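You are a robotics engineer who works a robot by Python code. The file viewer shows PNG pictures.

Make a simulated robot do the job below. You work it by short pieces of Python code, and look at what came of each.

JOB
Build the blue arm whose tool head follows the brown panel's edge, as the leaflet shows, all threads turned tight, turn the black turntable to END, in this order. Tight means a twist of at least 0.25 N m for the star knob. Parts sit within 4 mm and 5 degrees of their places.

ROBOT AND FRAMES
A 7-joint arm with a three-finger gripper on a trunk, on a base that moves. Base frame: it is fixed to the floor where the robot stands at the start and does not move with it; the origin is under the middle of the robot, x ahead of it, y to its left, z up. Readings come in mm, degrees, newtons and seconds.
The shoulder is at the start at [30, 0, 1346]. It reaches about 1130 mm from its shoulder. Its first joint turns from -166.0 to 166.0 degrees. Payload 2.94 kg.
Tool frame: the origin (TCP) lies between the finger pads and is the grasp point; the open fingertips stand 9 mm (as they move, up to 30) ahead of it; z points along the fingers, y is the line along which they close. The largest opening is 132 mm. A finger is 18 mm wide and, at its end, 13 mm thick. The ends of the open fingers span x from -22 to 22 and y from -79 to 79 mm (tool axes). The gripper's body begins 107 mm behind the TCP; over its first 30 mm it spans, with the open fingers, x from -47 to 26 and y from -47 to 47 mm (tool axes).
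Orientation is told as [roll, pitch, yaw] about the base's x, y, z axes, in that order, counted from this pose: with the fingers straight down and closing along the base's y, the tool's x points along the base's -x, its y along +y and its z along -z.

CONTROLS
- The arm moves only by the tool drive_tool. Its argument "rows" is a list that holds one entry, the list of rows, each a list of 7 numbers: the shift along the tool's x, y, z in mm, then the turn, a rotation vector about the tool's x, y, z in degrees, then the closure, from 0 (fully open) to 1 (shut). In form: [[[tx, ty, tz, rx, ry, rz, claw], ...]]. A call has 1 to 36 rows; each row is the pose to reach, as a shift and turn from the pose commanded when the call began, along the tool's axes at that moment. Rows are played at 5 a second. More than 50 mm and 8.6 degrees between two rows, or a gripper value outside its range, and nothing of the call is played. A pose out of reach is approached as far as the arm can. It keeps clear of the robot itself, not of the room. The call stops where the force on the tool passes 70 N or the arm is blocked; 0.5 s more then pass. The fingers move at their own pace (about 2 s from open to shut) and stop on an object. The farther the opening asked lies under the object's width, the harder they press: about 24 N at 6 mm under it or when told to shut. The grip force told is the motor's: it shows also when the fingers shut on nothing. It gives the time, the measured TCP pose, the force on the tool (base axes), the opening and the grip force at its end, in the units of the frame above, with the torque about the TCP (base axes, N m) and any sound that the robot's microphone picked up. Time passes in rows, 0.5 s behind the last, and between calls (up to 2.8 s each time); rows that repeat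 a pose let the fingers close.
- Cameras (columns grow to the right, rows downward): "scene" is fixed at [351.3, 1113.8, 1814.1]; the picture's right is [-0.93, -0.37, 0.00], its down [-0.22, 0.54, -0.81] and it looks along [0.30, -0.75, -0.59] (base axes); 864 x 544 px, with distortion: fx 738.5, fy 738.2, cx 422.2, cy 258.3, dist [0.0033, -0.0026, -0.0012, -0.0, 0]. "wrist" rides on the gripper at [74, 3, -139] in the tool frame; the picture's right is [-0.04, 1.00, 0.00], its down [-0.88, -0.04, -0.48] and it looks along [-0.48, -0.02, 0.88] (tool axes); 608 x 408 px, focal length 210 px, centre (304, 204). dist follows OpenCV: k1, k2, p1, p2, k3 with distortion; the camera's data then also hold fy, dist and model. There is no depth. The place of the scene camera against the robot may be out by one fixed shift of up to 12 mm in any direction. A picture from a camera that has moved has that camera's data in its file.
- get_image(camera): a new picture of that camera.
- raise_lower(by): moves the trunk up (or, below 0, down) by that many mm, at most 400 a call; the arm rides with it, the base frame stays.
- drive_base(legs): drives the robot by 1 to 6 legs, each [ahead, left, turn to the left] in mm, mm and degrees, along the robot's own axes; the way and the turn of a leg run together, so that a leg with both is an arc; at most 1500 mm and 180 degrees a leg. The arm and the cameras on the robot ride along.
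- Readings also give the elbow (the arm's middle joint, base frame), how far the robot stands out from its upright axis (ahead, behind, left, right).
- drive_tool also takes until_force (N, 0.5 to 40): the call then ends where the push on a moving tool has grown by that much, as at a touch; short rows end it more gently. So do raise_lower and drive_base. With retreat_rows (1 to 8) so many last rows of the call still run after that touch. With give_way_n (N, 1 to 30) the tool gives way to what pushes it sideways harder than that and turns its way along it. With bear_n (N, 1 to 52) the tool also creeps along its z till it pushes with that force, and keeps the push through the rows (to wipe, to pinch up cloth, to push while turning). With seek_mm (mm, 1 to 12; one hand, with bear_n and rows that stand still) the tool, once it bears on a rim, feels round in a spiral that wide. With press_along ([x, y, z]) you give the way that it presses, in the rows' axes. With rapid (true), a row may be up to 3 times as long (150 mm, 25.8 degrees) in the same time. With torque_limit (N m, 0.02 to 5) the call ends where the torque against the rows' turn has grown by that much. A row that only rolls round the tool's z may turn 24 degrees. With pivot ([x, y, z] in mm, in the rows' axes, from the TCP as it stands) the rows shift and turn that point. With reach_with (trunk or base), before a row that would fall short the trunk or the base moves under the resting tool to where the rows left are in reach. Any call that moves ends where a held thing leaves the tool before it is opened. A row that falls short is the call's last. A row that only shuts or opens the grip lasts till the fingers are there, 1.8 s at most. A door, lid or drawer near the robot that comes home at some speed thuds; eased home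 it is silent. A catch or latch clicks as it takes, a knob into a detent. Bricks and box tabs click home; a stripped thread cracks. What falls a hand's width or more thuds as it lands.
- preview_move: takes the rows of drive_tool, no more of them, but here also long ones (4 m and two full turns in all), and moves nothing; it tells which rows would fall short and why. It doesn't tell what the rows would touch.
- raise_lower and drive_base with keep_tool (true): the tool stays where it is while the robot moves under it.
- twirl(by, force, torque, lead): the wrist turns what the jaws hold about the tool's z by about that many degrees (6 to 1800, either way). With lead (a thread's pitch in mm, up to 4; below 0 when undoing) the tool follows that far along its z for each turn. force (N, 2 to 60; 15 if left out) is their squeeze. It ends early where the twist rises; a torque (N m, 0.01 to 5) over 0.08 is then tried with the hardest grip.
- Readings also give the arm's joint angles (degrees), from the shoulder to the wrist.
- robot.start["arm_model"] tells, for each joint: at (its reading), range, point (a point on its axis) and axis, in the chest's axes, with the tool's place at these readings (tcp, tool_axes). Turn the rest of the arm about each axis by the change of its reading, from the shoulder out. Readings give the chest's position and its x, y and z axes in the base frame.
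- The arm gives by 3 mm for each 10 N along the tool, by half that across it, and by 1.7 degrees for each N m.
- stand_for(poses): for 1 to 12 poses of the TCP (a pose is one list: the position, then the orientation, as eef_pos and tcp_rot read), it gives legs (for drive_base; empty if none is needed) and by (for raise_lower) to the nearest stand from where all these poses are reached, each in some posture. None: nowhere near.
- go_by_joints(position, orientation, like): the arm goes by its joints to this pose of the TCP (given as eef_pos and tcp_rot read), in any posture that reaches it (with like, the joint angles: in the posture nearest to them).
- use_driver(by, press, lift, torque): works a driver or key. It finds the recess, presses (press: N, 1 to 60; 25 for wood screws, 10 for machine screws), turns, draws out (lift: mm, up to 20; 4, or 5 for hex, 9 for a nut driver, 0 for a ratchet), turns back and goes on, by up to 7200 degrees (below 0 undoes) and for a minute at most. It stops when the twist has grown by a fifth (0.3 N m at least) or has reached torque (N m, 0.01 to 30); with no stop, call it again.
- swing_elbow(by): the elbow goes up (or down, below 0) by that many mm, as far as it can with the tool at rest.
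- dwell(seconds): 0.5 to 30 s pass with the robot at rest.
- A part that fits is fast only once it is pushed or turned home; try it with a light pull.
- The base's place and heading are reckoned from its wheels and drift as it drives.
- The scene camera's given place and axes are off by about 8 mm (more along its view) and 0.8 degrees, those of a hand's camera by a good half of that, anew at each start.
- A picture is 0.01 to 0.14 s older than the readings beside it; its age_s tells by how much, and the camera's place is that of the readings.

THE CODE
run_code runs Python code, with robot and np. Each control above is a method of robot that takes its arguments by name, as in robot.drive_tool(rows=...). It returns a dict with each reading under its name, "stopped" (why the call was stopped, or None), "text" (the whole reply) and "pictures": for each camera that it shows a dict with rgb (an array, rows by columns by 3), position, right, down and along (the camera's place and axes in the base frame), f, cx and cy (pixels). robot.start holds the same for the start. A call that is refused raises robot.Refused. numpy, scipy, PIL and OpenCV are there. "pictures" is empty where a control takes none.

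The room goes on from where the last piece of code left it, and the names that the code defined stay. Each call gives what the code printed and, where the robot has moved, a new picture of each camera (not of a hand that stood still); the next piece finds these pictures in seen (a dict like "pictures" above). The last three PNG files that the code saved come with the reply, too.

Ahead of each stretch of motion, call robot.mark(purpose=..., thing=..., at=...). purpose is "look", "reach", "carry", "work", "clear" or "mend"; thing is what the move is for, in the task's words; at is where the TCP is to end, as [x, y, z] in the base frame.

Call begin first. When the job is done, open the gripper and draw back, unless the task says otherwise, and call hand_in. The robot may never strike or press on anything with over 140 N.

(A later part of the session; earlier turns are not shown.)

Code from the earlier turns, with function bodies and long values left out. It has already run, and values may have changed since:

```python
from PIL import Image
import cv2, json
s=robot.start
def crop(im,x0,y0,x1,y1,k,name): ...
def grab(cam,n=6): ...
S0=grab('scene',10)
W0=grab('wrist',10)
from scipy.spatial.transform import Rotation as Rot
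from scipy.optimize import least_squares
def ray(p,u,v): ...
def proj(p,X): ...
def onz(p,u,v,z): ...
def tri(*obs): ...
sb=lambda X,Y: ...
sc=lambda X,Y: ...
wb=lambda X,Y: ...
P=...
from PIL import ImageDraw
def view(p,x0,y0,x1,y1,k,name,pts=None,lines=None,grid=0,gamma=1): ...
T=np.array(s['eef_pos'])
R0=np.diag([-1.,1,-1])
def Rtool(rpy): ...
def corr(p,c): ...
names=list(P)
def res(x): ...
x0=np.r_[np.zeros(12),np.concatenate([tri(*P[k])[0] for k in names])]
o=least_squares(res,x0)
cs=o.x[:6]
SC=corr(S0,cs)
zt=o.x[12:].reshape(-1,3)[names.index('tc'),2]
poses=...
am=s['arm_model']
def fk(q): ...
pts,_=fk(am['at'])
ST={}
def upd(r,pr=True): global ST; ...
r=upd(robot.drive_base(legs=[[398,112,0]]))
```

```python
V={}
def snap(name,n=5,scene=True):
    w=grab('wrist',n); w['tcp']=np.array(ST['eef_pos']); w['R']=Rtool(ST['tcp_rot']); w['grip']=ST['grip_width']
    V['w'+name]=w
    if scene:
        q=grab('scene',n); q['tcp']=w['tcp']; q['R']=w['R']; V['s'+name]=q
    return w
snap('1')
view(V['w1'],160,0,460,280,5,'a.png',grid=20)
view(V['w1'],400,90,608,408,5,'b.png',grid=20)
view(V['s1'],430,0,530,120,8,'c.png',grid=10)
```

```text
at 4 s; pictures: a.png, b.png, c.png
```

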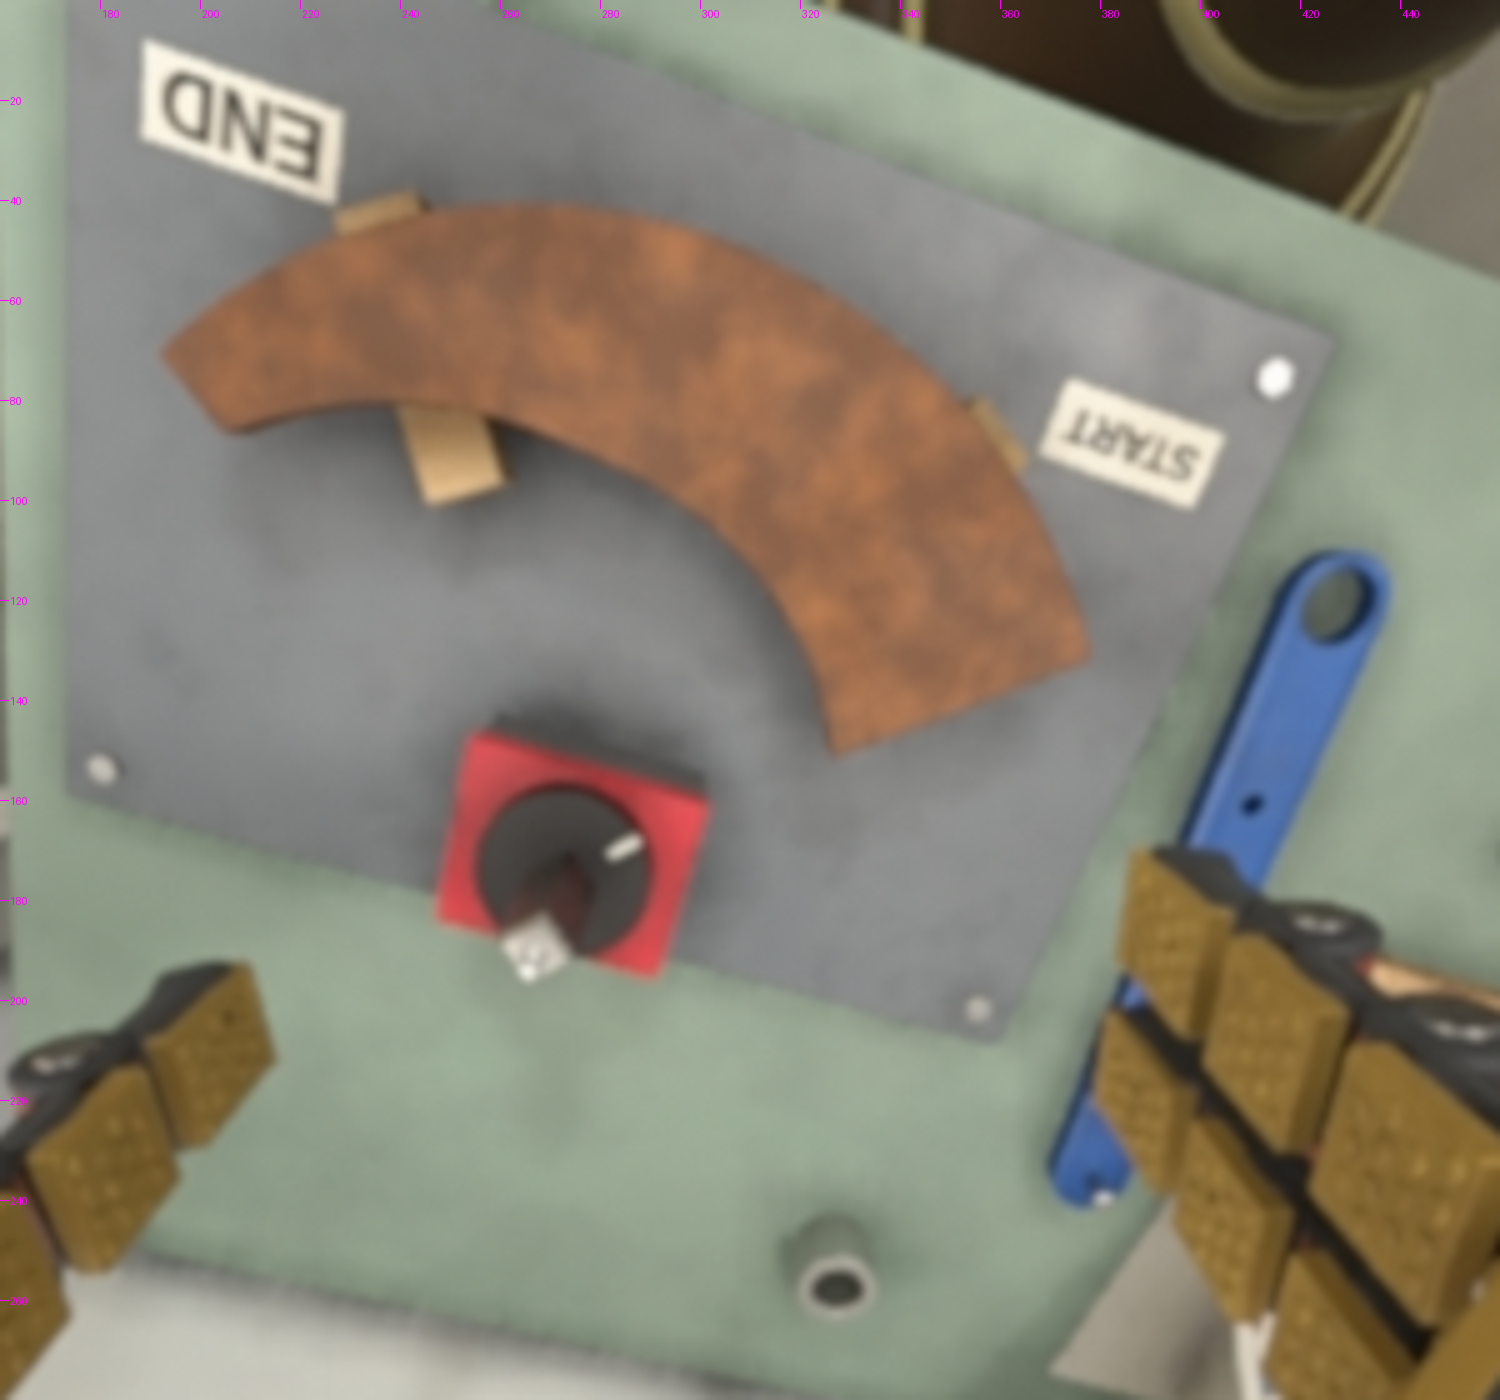

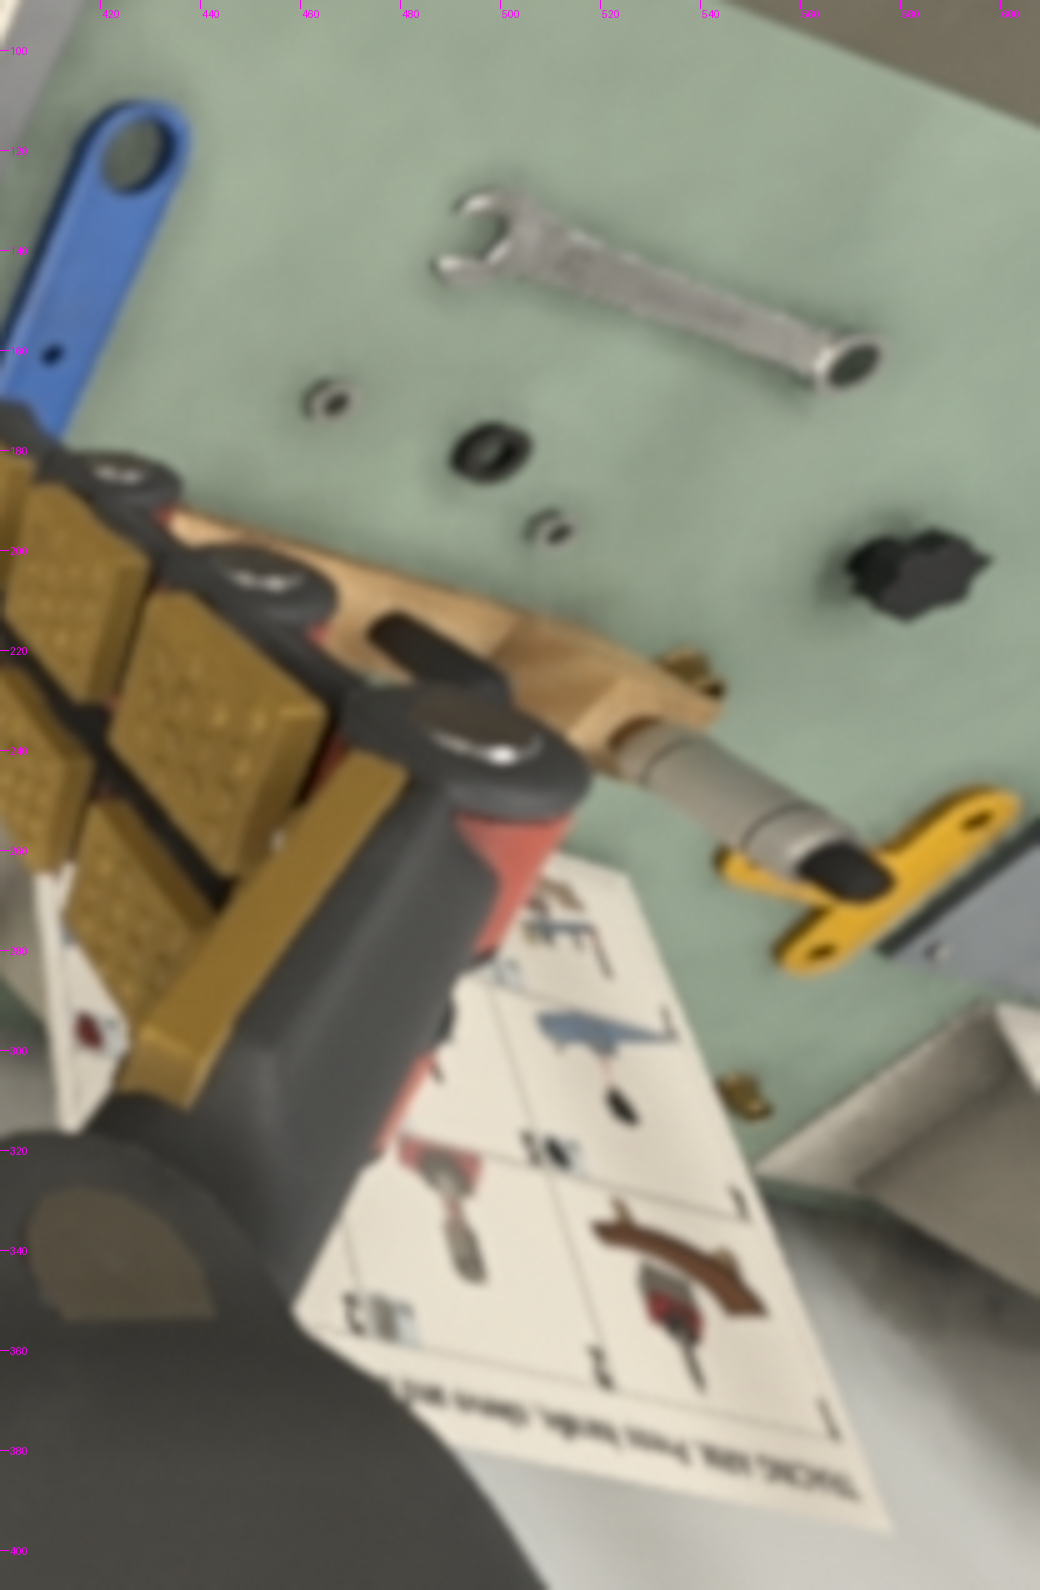

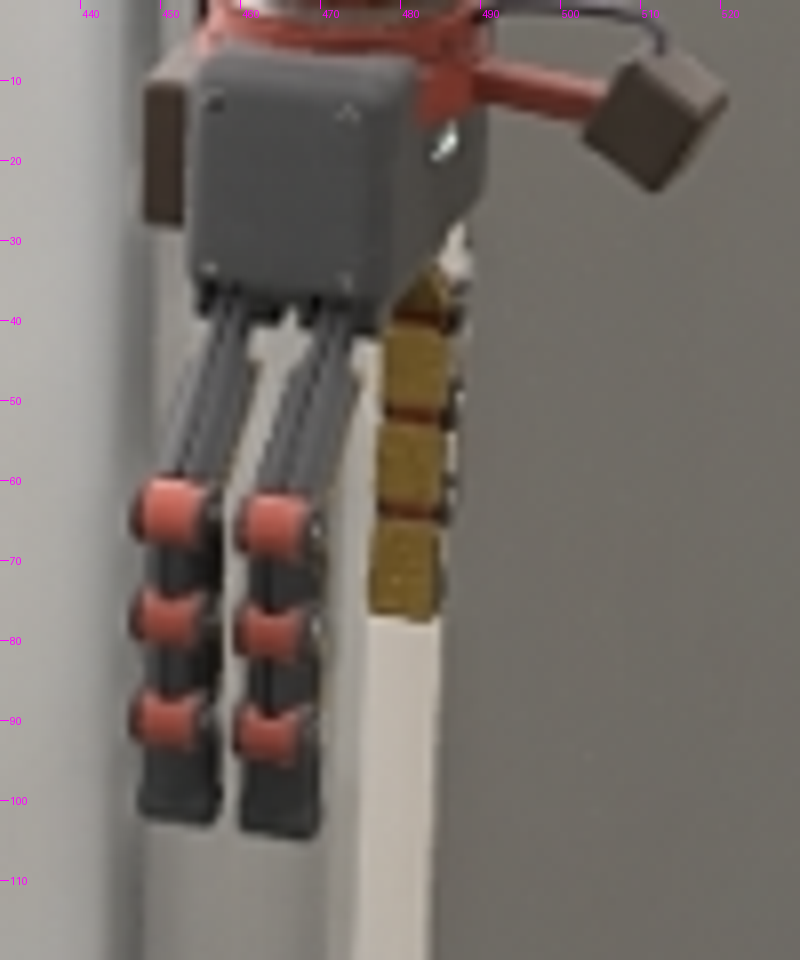

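```python
W0['tcp']=T;W0['R']=Rtool(s['tcp_rot']);S0['tcp']=T;S0['R']=W0['R']
V['w0']=W0;V['s0']=S0
OBS=[]  # (landmark, view, u, v, sigma)
def add(vn,x0,y0,k,sig=.4,**kw):
    global OBS
    for n,(X,Y) in kw.items():
        OBS=[o for o in OBS if not(o[0]==n and o[1]==vn)]
        OBS.append((n,vn,x0+X/k,y0+Y/k,sig))
for k,(a,b) in P.items():
    OBS.append((k,'s0',a[1],a[2],.4)); OBS.append((k,'w0',b[1],b[2],.5))
add('s0',290,120,4,bST=(738,643),spacer=(142,294),ahole=(423,598),aend=(558,655),apin=(111,442),nut1=(257,753))
add('s0',400,130,12,r1=(230,650),r2=(550,783),r3=(858,587),mark=(563,604),ptop=(553,215),disc=(545,540))
add('s0',0,240,3,nut2=(865,305),knob=(671,476),lf1=(408,366))
add('s0',40,120,5,lf2=(70,453),headtop=(992,738))
add('w1',160,0,5,bST=(1275,377),bBL=(978,1008),bBR=(102,769),p1=(836,757),p2=(1093,657),p3=(229,434),p4=(160,353),spacer=(837,1289),ahole=(1252,804),aend=(1338,604),apin=(1103,1198),r1=(658,977),r2=(711,800),r3=(470,735),mark=(623,847),ptop=(537,947),disc=(564,874))
add('w1',400,90,5,nut1=(335,402),nut2=(557,532),ring=(853,365),knob=(925,574),T2=(977,820),lf1=(627,876),lf2=(894,1533),headtop=(862,878))
add('w0',220,160,4,r1=(468,600),r2=(503,533),r3=(372,510),sig=.7)
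TOBS=[('s0',(22,79,9),659.7,110.3,1),('s0',(-22,79,9),683.5,113.5,1),('s1',(22,79,9),447,102.2,1),('s1',(-22,79,9),469,105,1),('s1',(0,-66,9),480,77.4,1),
 ('w1',(9,-66,9),209.4,192.4,2),('w1',(-9,-66,9),215.4,211.4,2),('w1',(22,66,9),386.8,170.2,2),('w1',(-22,66,9),378.4,217,2)]
from scipy.sparse import lil_matrix
CAL={'cs':np.zeros(6),'cw':np.zeros(6),'pv':{}}; LM={}
def shift(p,c,about):
    q=dict(p); R=Rot.from_rotvec(np.radians(c[3:])).as_matrix()
    q['position']=about+R@(p['position']-about)+c[:3]
    for k in('right','down','along'): q[k]=R@p[k]
    return q
def C(vn,pv=True):
    p=V[vn]
    if vn[0]=='s': return corr(p,CAL['cs'])
    q=corr(p,CAL['cw'])
    if pv and vn in CAL['pv']: q=shift(q,CAL['pv'][vn],p['tcp'])
    return q
ZEQ=[('bEND','bBR'),('bEND','bBL'),('bST','bBL'),('p1','p2'),('p1','p3'),('p1','p4'),('T1','T2'),('r1','r2'),('r1','r3'),('ahole','aend'),('nut1','nut2'),('mark','disc')]
PRI=[] # (landmark, axis, value, sigma)
def BA(pr=True):
    cnt={}
    for o in OBS: cnt[o[0]]=cnt.get(o[0],0)+1
    nm=[k for k in cnt if cnt[k]>1]; ob=[o for o in OBS if o[0] in nm]
    vs=sorted({o[1] for o in ob}); wv=[v for v in vs if v[0]=='w']
    idx={k:i for i,k in enumerate(nm)}
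    by={v:(np.array([idx[o[0]] for o in ob if o[1]==v]),np.array([o[2:4] for o in ob if o[1]==v]),np.array([[o[4]] for o in ob if o[1]==v])) for v in vs}
    n0=12+6*len(wv)
    def setx(x):
        CAL['cs'],CAL['cw']=x[:6],x[6:12]; CAL['pv']={v:x[12+6*i:18+6*i] for i,v in enumerate(wv)}
        return x[n0:].reshape(-1,3)
    def f(x):
        X=setx(x); r=[]
        for v in vs:
            i,uv,sg=by[v]; r.append(((proj(C(v),X[i])-uv)/sg).ravel())
        for v,pt,u,w,sg in TOBS:
            p=V[v]; Y=p['tcp']+p['R']@np.array(pt,float)
            if v=='s0': Y=Y+CAL['pv']['w0'][:3]
            r.append((proj(C(v,False),Y)[0]-[u,w])/sg)
        r.append([(X[idx[a],2]-X[idx[b],2])/.7 for a,b in ZEQ if a in idx and b in idx])
        r.append([(X[idx[a],ax]-val)/sg for a,ax,val,sg in PRI if a in idx])
        r.append(CAL['cs']/[8,8,10,.6,.6,.6]); r.append(CAL['cw']/[4,4,4,.4,.4,.4])
        for v in wv: r.append(CAL['pv'][v]/([6,6,.7,.1,.1,.4] if v=='w0' else [.5,.5,.5,.1,.1,.1]))
        return np.concatenate(r)
    X0=[LM[k] if k in LM else tri(*[(C(o[1]),o[2],o[3]) for o in ob if o[0]==k])[0] for k in nm]
    x0=np.concatenate([CAL['cs'],CAL['cw']]+[CAL['pv'].get(v,np.zeros(6)) for v in wv]+X0)
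    o=least_squares(f,x0,loss='soft_l1',f_scale=1.5,x_scale='jac',max_nfev=40); X=setx(o.x)
    for k in nm: LM[k]=X[idx[k]].copy()
    print('cost',round(o.cost,1),'n',len(o.fun)-len(x0),'cs',CAL['cs'],'cw',CAL['cw'])
    for ob_ in ob:
        e=proj(C(ob_[1]),LM[ob_[0]])[0]-ob_[2:4]
        if np.linalg.norm(e)>1.1: print('  big',ob_[:2],e)
    if pr:
        for v in wv: print(v,CAL['pv'][v])
        for k in (nm if pr is True else pr): print(k,LM[k])
BA()
for v,pt,u,w,sg in TOBS:
    p=V[v]; print(v,pt,proj(C(v,False),p['tcp']+p['R']@np.array(pt,float))[0]-[u,w])
```

```text
cost 160.0 n 83 cs [ 5.09 12.21  4.62 -0.38  0.57  0.8 ] cw [ 4.66  0.62  1.14  0.04 -0.28 -0.17]
  big ('ring', 'w0') [0.36 1.1 ]
  big ('r3', 'w0') [ 0.84 -1.01]
w0 [-4.56 -2.04  0.08 -0.01  0.   -0.1 ]
w1 [ 0.07 -0.    0.06 -0.02  0.    0.01]
bEND [ 539.97 -454.78  856.38]
bBR [ 807.37 -549.72  856.18]
bBL [ 947.04 -146.88  856.61]
tc [ 472.18 -481.97  842.57]
p1 [ 805.47 -223.59  903.33]
p2 [ 771.43 -125.01  903.3 ]
p3 [ 681.4  -437.73  903.4 ]
p4 [ 656.09 -454.44  903.1 ]
yel [891.23 530.54 882.29]
ring [869.92 341.05 852.93]
mark [ 831.36 -310.19  926.18]
T1 [1180.64  456.76  852.19]
T2 [1154.72  566.47  852.18]
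bST [679.55 -53.03 856.82]
spacer [1106.14 -219.49  883.95]
ahole [846.89 -30.28 858.14]
aend [762.86 -10.43 857.95]
apin [1053.93  -77.96  878.8 ]
nut1 [878.27 110.   852.61]
r1 [ 897.84 -301.75  907.43]
r2 [ 820.14 -274.81  907.54]
r3 [ 788.9  -368.78  907.38]
ptop [ 842.16 -334.68  996.85]
disc [ 842.25 -334.61  925.87]
nut2 [952.95 242.72 852.64]
knob [977.47 419.87 866.14]
lf1 [1191.64  385.62  849.  ]
lf2 [1334.16  328.75 1112.08]
headtop [1026.57  253.3  1015.47]
s0 (22, 79, 9) [22.3   2.43]
s0 (-22, 79, 9) [-24.8   -4.06]
s1 (22, 79, 9) [21.52  2.82]
s1 (-22, 79, 9) [-21.34  -3.2 ]
s1 (0, -66, 9) [-0.17 -0.61]
w1 (9, -66, 9) [ 1.71 -1.12]
w1 (-9, -66, 9) [ 1.3  -0.05]
w1 (22, 66, 9) [-1.34 -1.9 ]
w1 (-22, 66, 9) [-0.4   2.31]
at 4 s; pictures: none, as the robot has not moved
```

```python
TOBS=[(v,((-pt[0],pt[1],pt[2]) if v[0]=='s' else pt),u,w,sg) for v,pt,u,w,sg in TOBS]
BA()
for v,pt,u,w,sg in TOBS:
    p=V[v]; print(v,pt,proj(C(v,False),p['tcp']+p['R']@np.array(pt,float))[0]-[u,w])
def ortho(p,c,z,half,k,name=None,circ=(),gamma=1,ret=False):
    # top view: picture up = +x, left = +y
    n=int(2*half*k); g=(np.arange(n)+.5)/k-half
    YY,XX=np.meshgrid(c[1]-g,c[0]-g)
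    uv=proj(p,np.c_[XX.ravel(),YY.ravel(),np.full(n*n,z)])-.5
    a=cv2.remap(p['rgb'],uv[:,0].reshape(n,n).astype(np.float32),uv[:,1].reshape(n,n).astype(np.float32),cv2.INTER_CUBIC)
    if gamma!=1: a=(255*(a/255.)**gamma).astype(np.uint8)
    I=Image.fromarray(a); D=ImageDraw.Draw(I); m=n/2
    D.line([(m-6,m),(m+6,m)],fill=(255,0,255));D.line([(m,m-6),(m,m+6)],fill=(255,0,255))
    for r_ in circ: D.ellipse([m-r_*k,m-r_*k,m+r_*k,m+r_*k],outline=(255,0,255))
    if name: I.save(name)
    return I
def side(ims,name):
    W=sum(i.width for i in ims);Hh=max(i.height for i in ims);O=Image.new('RGB',(W,Hh));x=0
    for i in ims: O.paste(i,(x,0));x+=i.width
    O.save(name)
def circle(c,r,n=48):
    t=np.linspace(0,2*np.pi,n); return np.array(c)+r*np.c_[np.cos(t),np.sin(t),0*t]
side([ortho(C(v),LM['spacer'],LM['spacer'][2],40,7,circ=(13,19)) for v in('s0','w1')],'a.png')
side([ortho(C(v),[905,-44],LM['ahole'][2],190,2.2) for v in('s0','w1')],'b.png')
side([ortho(C(v),LM['ptop'],LM['ptop'][2],40,7) for v in('s0','w1')],'c.png')
```

```text
cost 22.8 n 83 cs [ 6.29  8.94 10.58 -0.43  0.58  0.74] cw [ 4.56  0.58  1.02  0.09 -0.23 -0.18]
  big ('ring', 'w0') [0.42 1.07]
  big ('r3', 'w0') [ 0.79 -1.01]
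w0 [-1.9  -1.7  -0.03 -0.    0.01 -0.08]
w1 [ 0.1   0.05  0.03 -0.02  0.    0.01]
bEND [ 540.39 -453.6   858.86]
bBR [ 806.4  -547.7   858.65]
bBL [ 945.22 -147.01  859.02]
tc [ 472.91 -480.42  845.57]
p1 [ 804.46 -223.49  905.53]
p2 [ 770.56 -125.44  905.49]
p3 [ 681.13 -436.56  905.63]
p4 [ 655.97 -453.21  905.33]
yel [889.51 527.13 884.6 ]
ring [868.31 338.55 855.39]
mark [ 830.29 -309.64  928.15]
T1 [1177.5   453.97  854.45]
T2 [1151.67  563.16  854.47]
bST [679.04 -53.82 859.27]
spacer [1103.75 -219.24  885.8 ]
ahole [845.56 -31.07 860.51]
aend [761.93 -11.37 860.34]
apin [1051.71  -78.4   880.78]
nut1 [876.74 108.59 854.98]
r1 [ 896.41 -301.19  909.46]
r2 [ 819.11 -274.46  909.58]
r3 [ 788.07 -367.97  909.43]
ptop [ 841.13 -334.06  998.46]
disc [ 841.14 -333.95  927.83]
nut2 [951.   240.74 855.01]
knob [975.33 417.1  868.5 ]
lf1 [1188.5   383.16  851.2 ]
lf2 [1330.69  326.52 1112.91]
headtop [1024.46  251.26 1017.  ]
s0 (-22, 79, 9) [-0.45 -0.16]
s0 (22, 79, 9) [-0.85 -0.03]
s1 (-22, 79, 9) [ 0.34 -0.  ]
s1 (22, 79, 9) [-0.73  0.47]
s1 (0, -66, 9) [-0.31 -0.34]
w1 (9, -66, 9) [ 1.71 -0.9 ]
w1 (-9, -66, 9) [1.28 0.16]
w1 (22, 66, 9) [-1.47 -1.6 ]
w1 (-22, 66, 9) [-0.52  2.54]
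at 4 s; pictures: a.png, b.png, c.png
```

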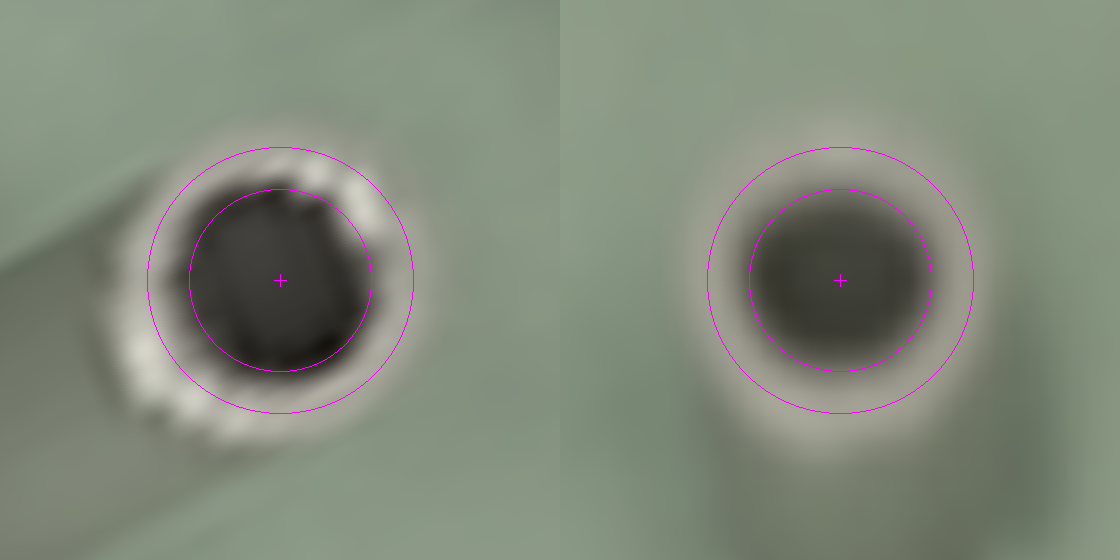

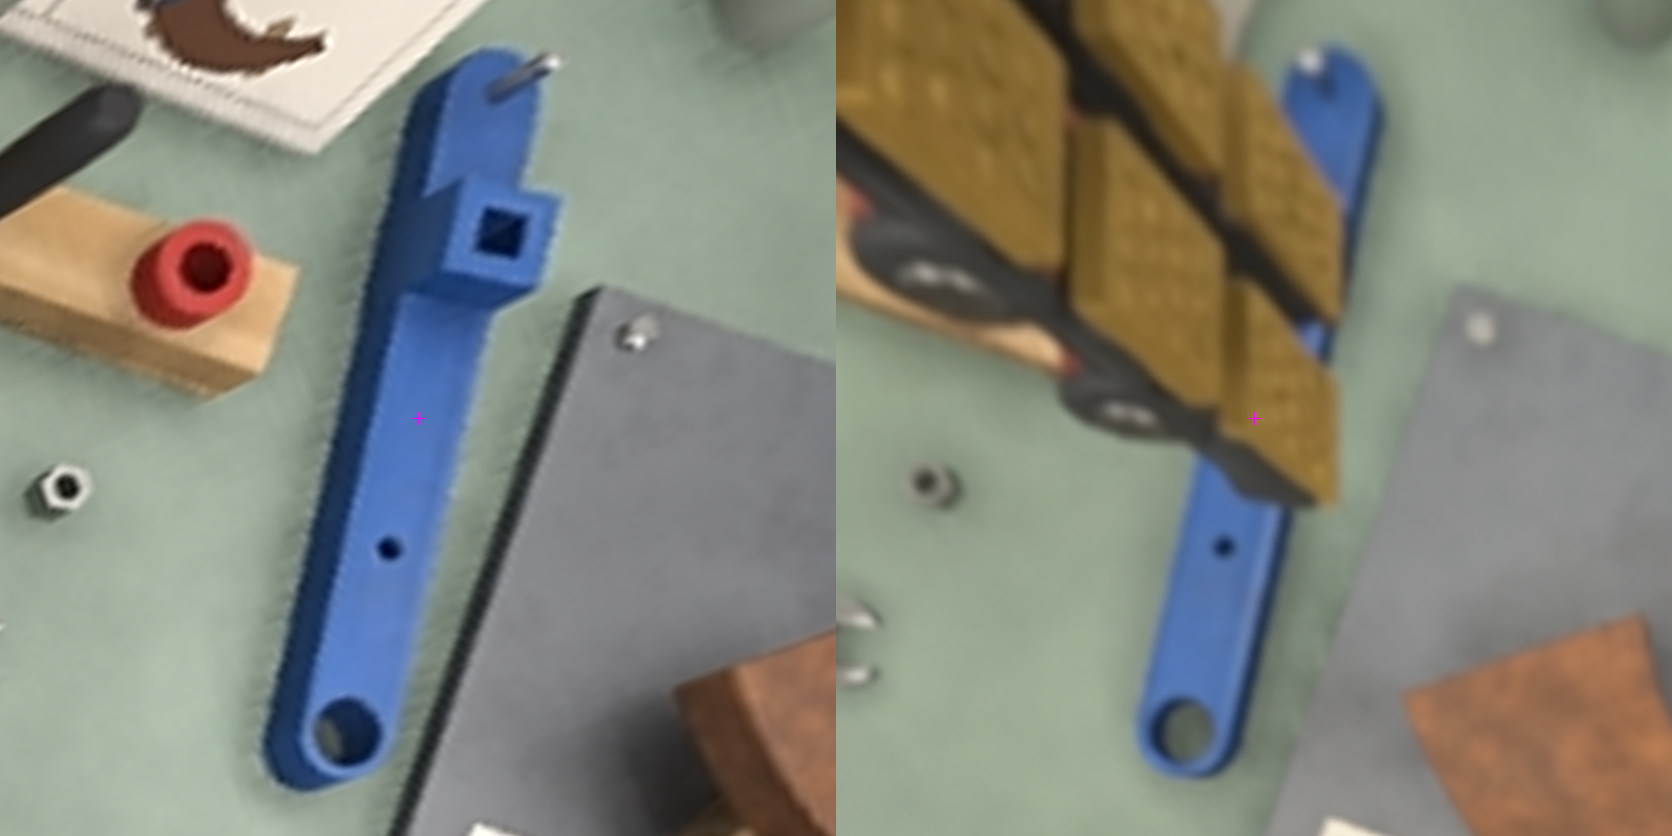

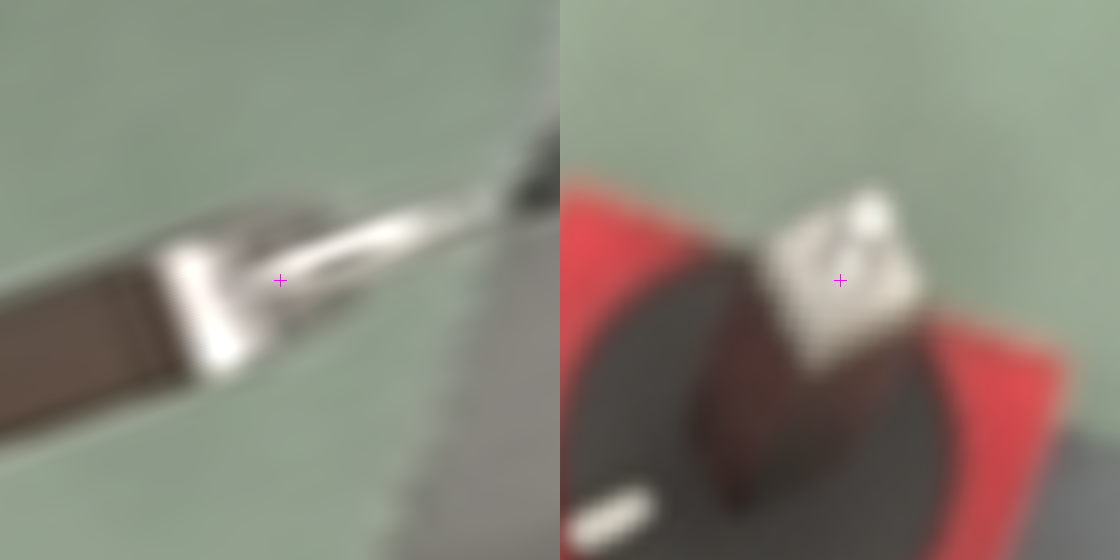

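```python
from scipy.spatial.transform import Slerp
CMD={'p':np.array(ST['eef_pos'],float),'R':Rtool(ST['tcp_rot']),'c':0.}
def cl(w): return float(np.clip(1-w/132.,0,1))
def resync():
    CMD['p']=np.array(ST['eef_pos'],float); CMD['R']=Rtool(ST['tcp_rot'])
def row(p,R,c):
    return [*map(float,CMD['R'].T@(np.array(p)-CMD['p'])),*map(float,Rot.from_matrix(CMD['R'].T@R).as_rotvec(degrees=True)),float(c)]
def plan(pts,R=None,c=None,step=44,blend=60,rspan=(0,1),cspan=(0,.8),acc=12):
    P_=[CMD['p']]+[np.array(p,float) for p in pts]
    if R is None: R=CMD['R']
    elif np.ndim(R)==0: R=Rtool([0,0,R])
    if c is None: c=CMD['c']
    Q=[P_[0]]
    for i in range(1,len(P_)-1):
        a,b=P_[i-1]-P_[i],P_[i+1]-P_[i]; la,lb=np.linalg.norm(a),np.linalg.norm(b)
        bl=blend[i-1] if np.ndim(blend) else blend
        A=P_[i]+a/la*min(bl,la*(.95 if i==1 else .5)); B=P_[i]+b/lb*min(bl,lb*(.95 if i==len(P_)-2 else .5))
        for t in np.linspace(0,1,15): Q.append((1-t)**2*A+2*t*(1-t)*P_[i]+t*t*B)
    Q.append(P_[-1]); Q=np.array(Q)
    sl=np.r_[0,np.cumsum(np.linalg.norm(np.diff(Q,axis=0),axis=1)+1e-9)]; L=sl[-1]
    rv=Rot.from_matrix(CMD['R'].T@R).as_rotvec(); ang=np.degrees(np.linalg.norm(rv))
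    u=np.linspace(0,1,401); fr=np.clip((u-rspan[0])/(rspan[1]-rspan[0]),0,1)
    m=np.r_[0,np.cumsum(np.maximum(L/400,np.diff(fr)*ang*step/8.))]; M=m[-1]
    n=1
    while True:
        w=np.minimum(step,acc*np.minimum(np.arange(1,n+1),np.arange(n,0,-1)-.4))
        if w.sum()>=M: break
        n+=1
    us=np.interp(np.cumsum(w)/w.sum()*M,m,u); us[-1]=1; out=[]
    for t in us:
        p=np.array([np.interp(t*L,sl,Q[:,j]) for j in range(3)])
        out.append((p,CMD['R']@Rot.from_rotvec(rv*np.interp(t,u,fr)).as_matrix(),CMD['c']+(c-CMD['c'])*np.clip((t-cspan[0])/(cspan[1]-cspan[0]),0,1)))
    return out
def play(seq,pr=True,**kw):
    r=upd(robot.drive_tool(rows=[[row(*q) for q in seq]],**kw),pr)
    CMD['p'],CMD['R'],CMD['c']=np.array(seq[-1][0],float),seq[-1][1],seq[-1][2]
    if r['stopped'] or 'bear_n' in kw or 'give_way_n' in kw:
        resync(); F=np.array(r['ft_force']); CMD['p']=CMD['p']-F*[.15,.15,.3]
    return r
def prev(seq): print(len(seq),robot.preview_move(rows=[[row(*q) for q in seq]])['text'])
def grip(c,n=1,**kw): return play([(CMD['p'],CMD['R'],c)]*n,**kw)
sq=plan([[1085,-222,1080],[1104,-219,950]],R=-30,c=cl(76),blend=120)
prev(sq); prev(plan([[1104,-219,885]],R=-30))
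```

```text
14 every row is in reach
14 every row is in reach
at 4 s; pictures: scene, wrist
```

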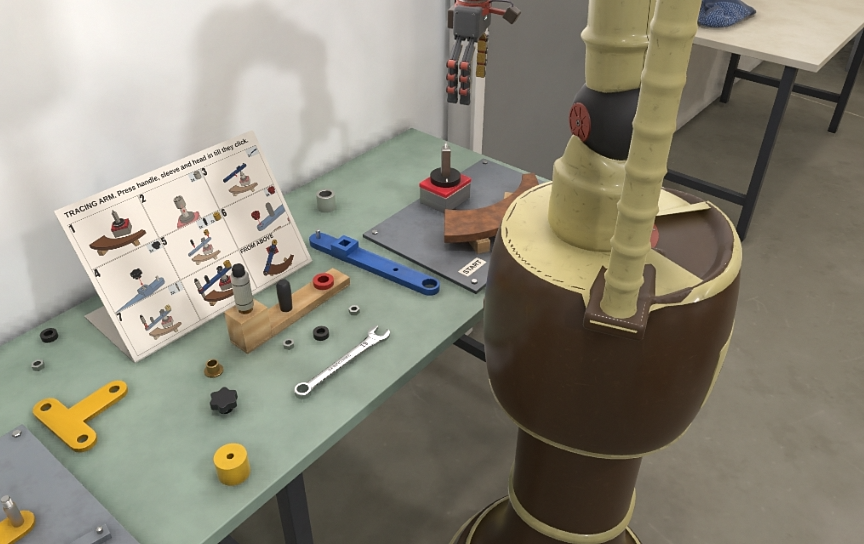

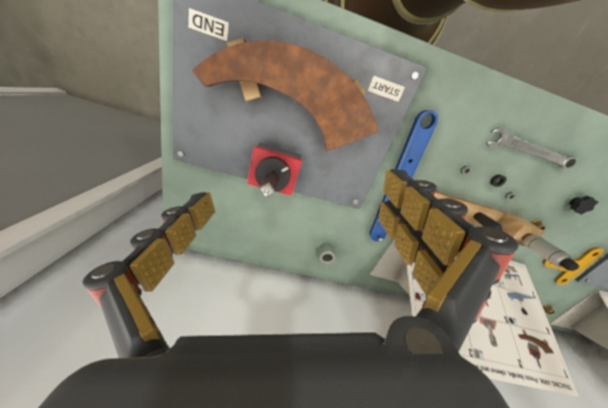

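```python
robot.mark(purpose='reach',thing='grey spacer',at=[1104,-219,890])
r=play(sq); print(r['joint angles'],r['chest position'])
snap('2')
view(V['w2'],0,0,608,408,2,'a.png',pts=list(LM.values()),lines=[circle(LM['spacer'],22)])
view(V['w2'],200,120,440,280,6,'b.png',grid=10)
view(V['s2'],280,60,400,220,6,'c.png',grid=10)
```

```text
t 7.6 pos [1102.8, -216.6, 949.5] rot [0.0, 0.1, -30.2] F [-0.6, -0.2, -0.1] M [-0.01, 0.04, 0.0] w 76.3 gf 0.2 stop None
   > joints allow a turn about the tool's z of: [160.0, -170.0]
[25.9, 55.6, 21.7, 56.4, 0.1, 45.9, 4.0] [410.3, 106.4, 1345.6]
at 8 s; pictures: scene, wrist, a.png, b.png, c.png
```

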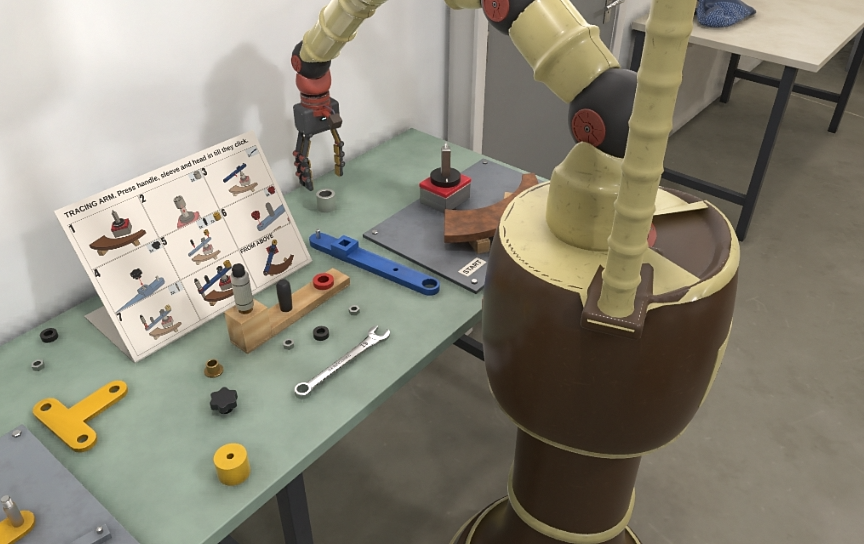

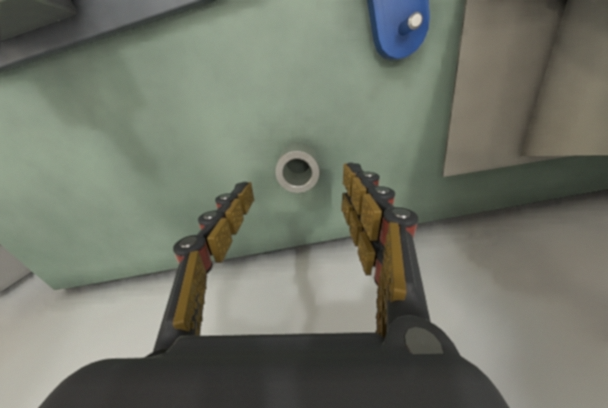

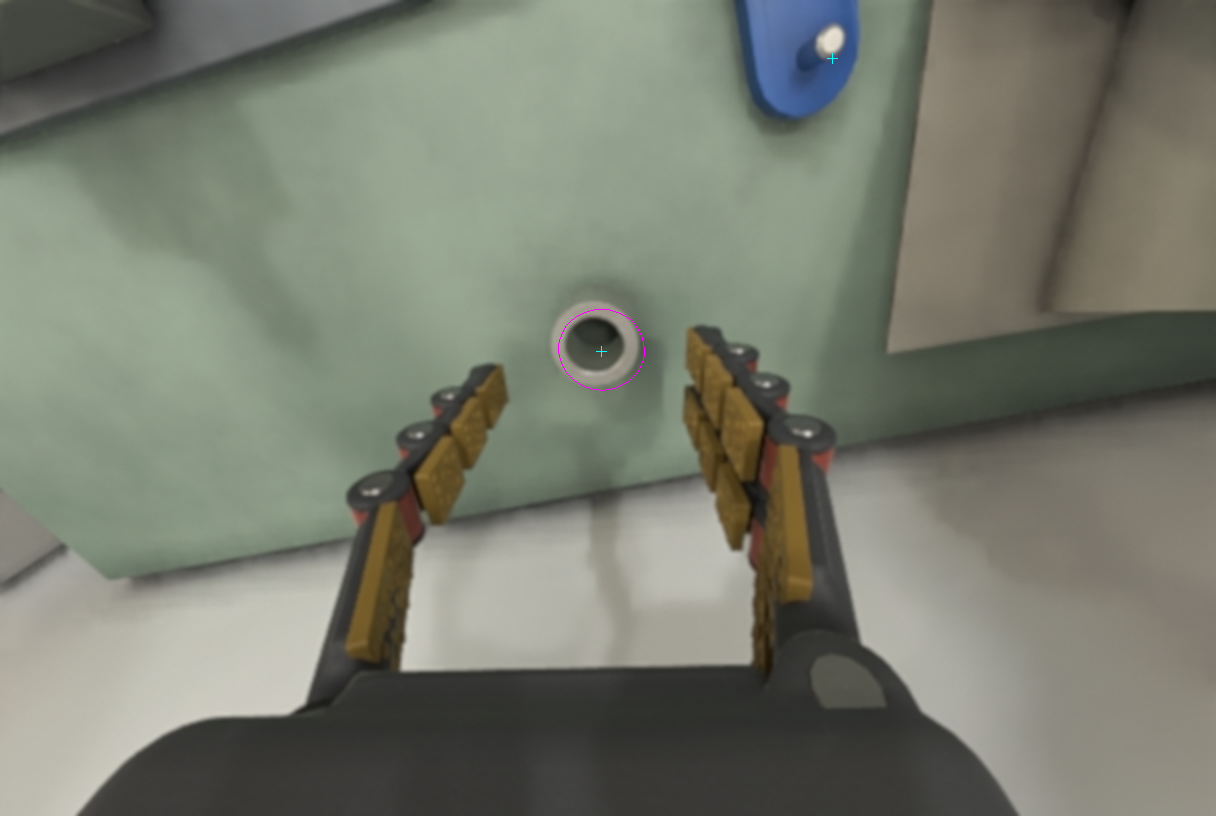

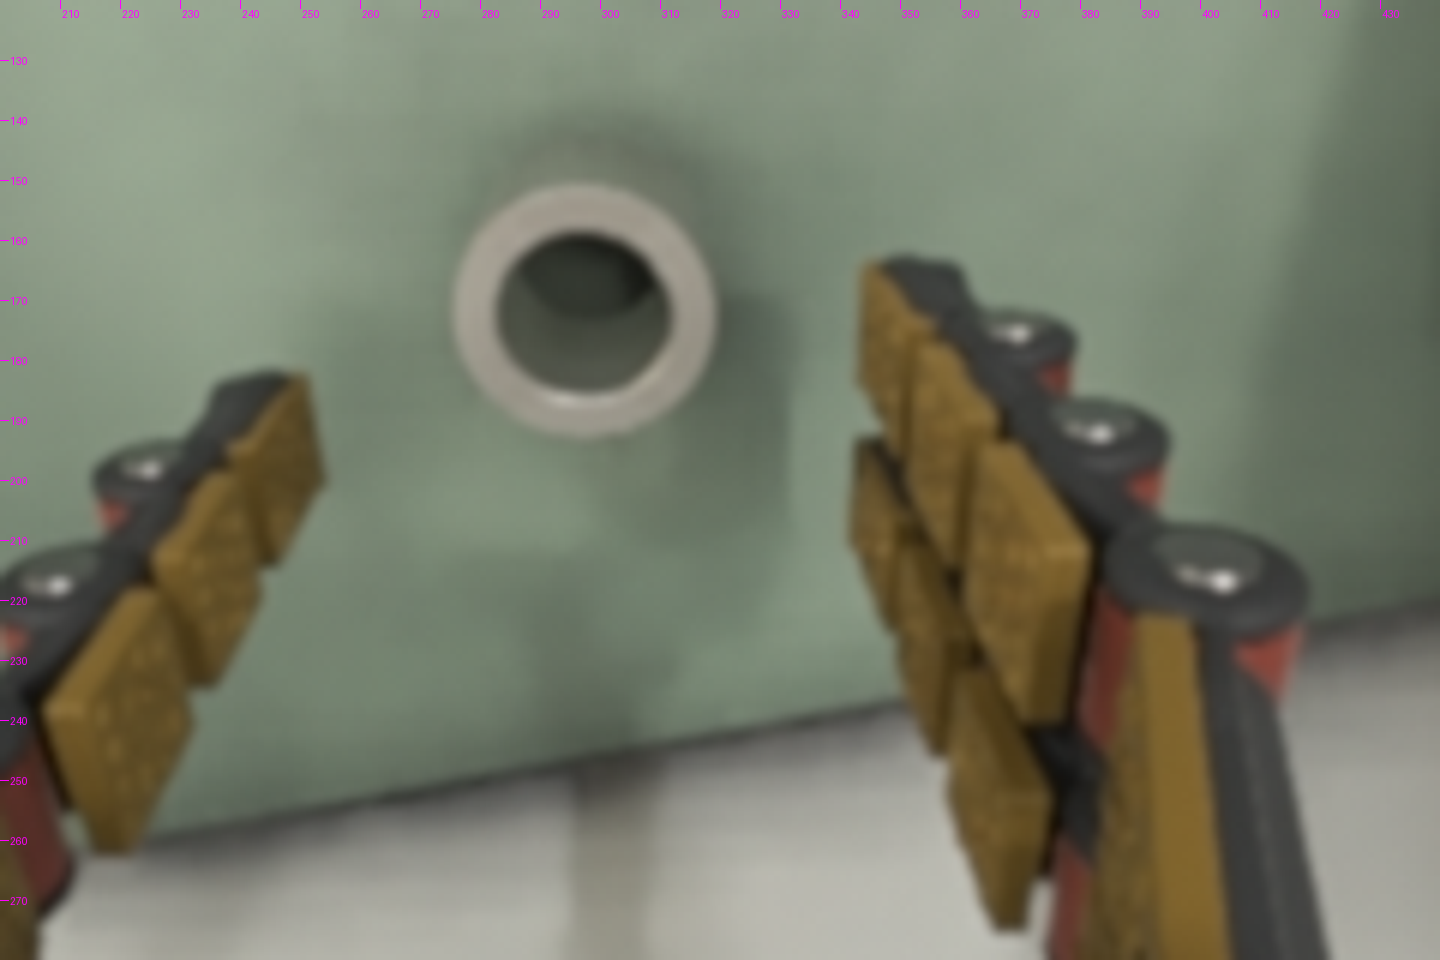

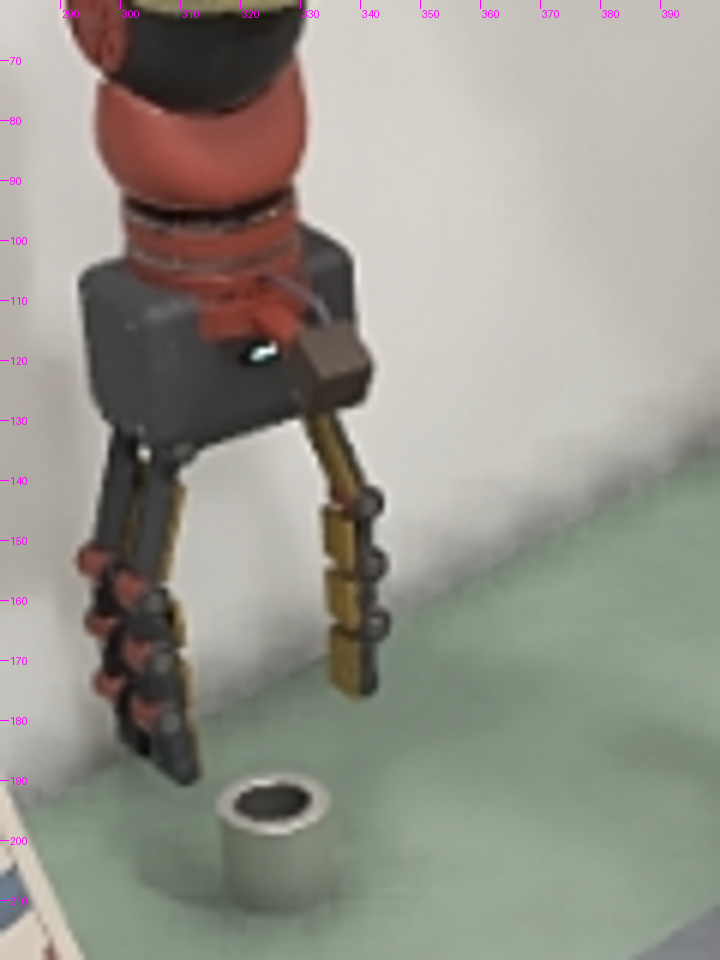

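```python
add('w2',200,120,6,spacer=(585,313),sig=.3)
add('w2',0,0,2,apin=(831,41),lf3=(888,352),tcb=(108,577),sig=.6)
add('w1',160,0,5,lf3=(1048,1370),sig=.6)
add('s0',290,120,4,tcb=(487,32),sig=.6)
add('s2',280,60,6,spacer=(273,802),sig=.3)
BA(['spacer','apin','ptop','ahole','tc','tcb','lf3','bST']); 
def totool(vn):
    p=C(vn,False); q=dict(p); R=p['R']
    q['position']=R.T@(p['position']-p['tcp'])
    for k in('right','down','along'): q[k]=R.T@p[k]
    return q
def onax(p,u,v,ax,val):
    o,d=ray(p,u,v); return o+d*(val-o[ax])/d[ax]
q=totool('w2'); print(q['position'])
for X,Y,x in[(305,373,9),(326,484,-9),(228,443,9),(275,567,-9),(155,552,9),(45,708,9),(862,262,22),(856,383,4),(856,438,-4),(848,540,-22),(1085,548,22),(1030,722,4),(995,930,-22)]:
    print((X,Y),onax(q,200+X/6,120+Y/6,0,x))
q=totool('w1')
for v,pt,u,w,sg in TOBS[-4:]: print(pt,onax(q,u,w,0,pt[0]),onax(q,u,w,2,9))
q=totool('s2')
for X,Y,x in[(360,698,9),(352,512,9),(199,778,22),(178,603,22)]: print('s',onax(q,280+X/6,60+Y/6,0,x))
```

```text
cost 25.0 n 91 cs [13.03  6.34 18.05 -0.48  0.38  0.56] cw [ 4.34  0.77  1.69  0.12 -0.06 -0.41]
  big ('ring', 'w0') [0.43 1.12]
  big ('r3', 'w0') [ 0.79 -1.01]
w0 [ 0.42 -2.87  0.05  0.    0.   -0.06]
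w1 [-0.02  0.24 -0.01  0.01  0.03  0.03]
w2 [ 0.14 -0.16  0.02 -0.04 -0.   -0.  ]
spacer [1101.   -216.87  887.35]
apin [1048.49  -76.92  882.91]
ptop [ 840.79 -332.65  999.5 ]
ahole [843.53 -31.08 862.69]
tc [ 475.15 -479.93  847.57]
tcb [1067.96 -682.8   847.34]
lf3 [1210.18  -77.83  847.92]
bST [678.05 -54.54 861.38]
[  73.06    8.38 -138.76]
(305, 373) [  9.   -37.65  20.56]
(326, 484) [ -9.   -37.79  22.42]
(228, 443) [  9.   -42.06  -1.27]
(275, 567) [ -9.   -39.46  -0.62]
(155, 552) [  9.   -42.29 -27.26]
(45, 708) [  9.   -43.   -53.26]
(862, 262) [22.   37.4  21.19]
(856, 383) [ 4.   37.94 23.32]
(856, 438) [-4.   38.22 22.35]
(848, 540) [-22.    38.39  24.71]
(1085, 548) [ 22.    42.74 -53.19]
(1030, 722) [  4.    40.92 -52.02]
(995, 930) [-22.    40.94 -51.01]
(9, -66, 9) [  9.   -65.59   6.25] [  7.77 -67.02   9.  ]
(-9, -66, 9) [ -9.   -66.18   8.55] [ -9.26 -66.41   9.  ]
(22, 66, 9) [22.   65.85  5.6 ] [20.77 67.2   9.  ]
(-22, 66, 9) [-22.    67.9   13.19] [-19.35  66.27   9.  ]
s [  9.   -40.02  25.95]
s [  9.   -43.19 -54.47]
s [22.   42.05 25.41]
s [ 22.    42.96 -50.39]
at 8 s; pictures: none, as the robot has not moved
```

```python
resync()
sq=plan([[1101,-216.9,888]],c=cl(56),cspan=(.2,1))
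play(sq+[(sq[-1][0],sq[-1][1],cl(34))]*3)
snap('3')
view(V['w3'],200,120,440,300,5,'a.png',grid=10,lines=[circle(LM['spacer'],22),circle(LM['spacer'],15)])
```

```text
t 9.8 pos [1100.6, -216.0, 888.9] rot [0.0, 0.1, -30.2] F [1.0, -0.4, -0.6] M [0.0, 0.02, 0.04] w 43.0 gf 21.1 stop None
   > mean force: [-0.04, 0.22, 0.12]
   > joints allow a turn about the tool's z of: [160.0, -170.0]
at 10 s; pictures: scene, wrist, a.png
```

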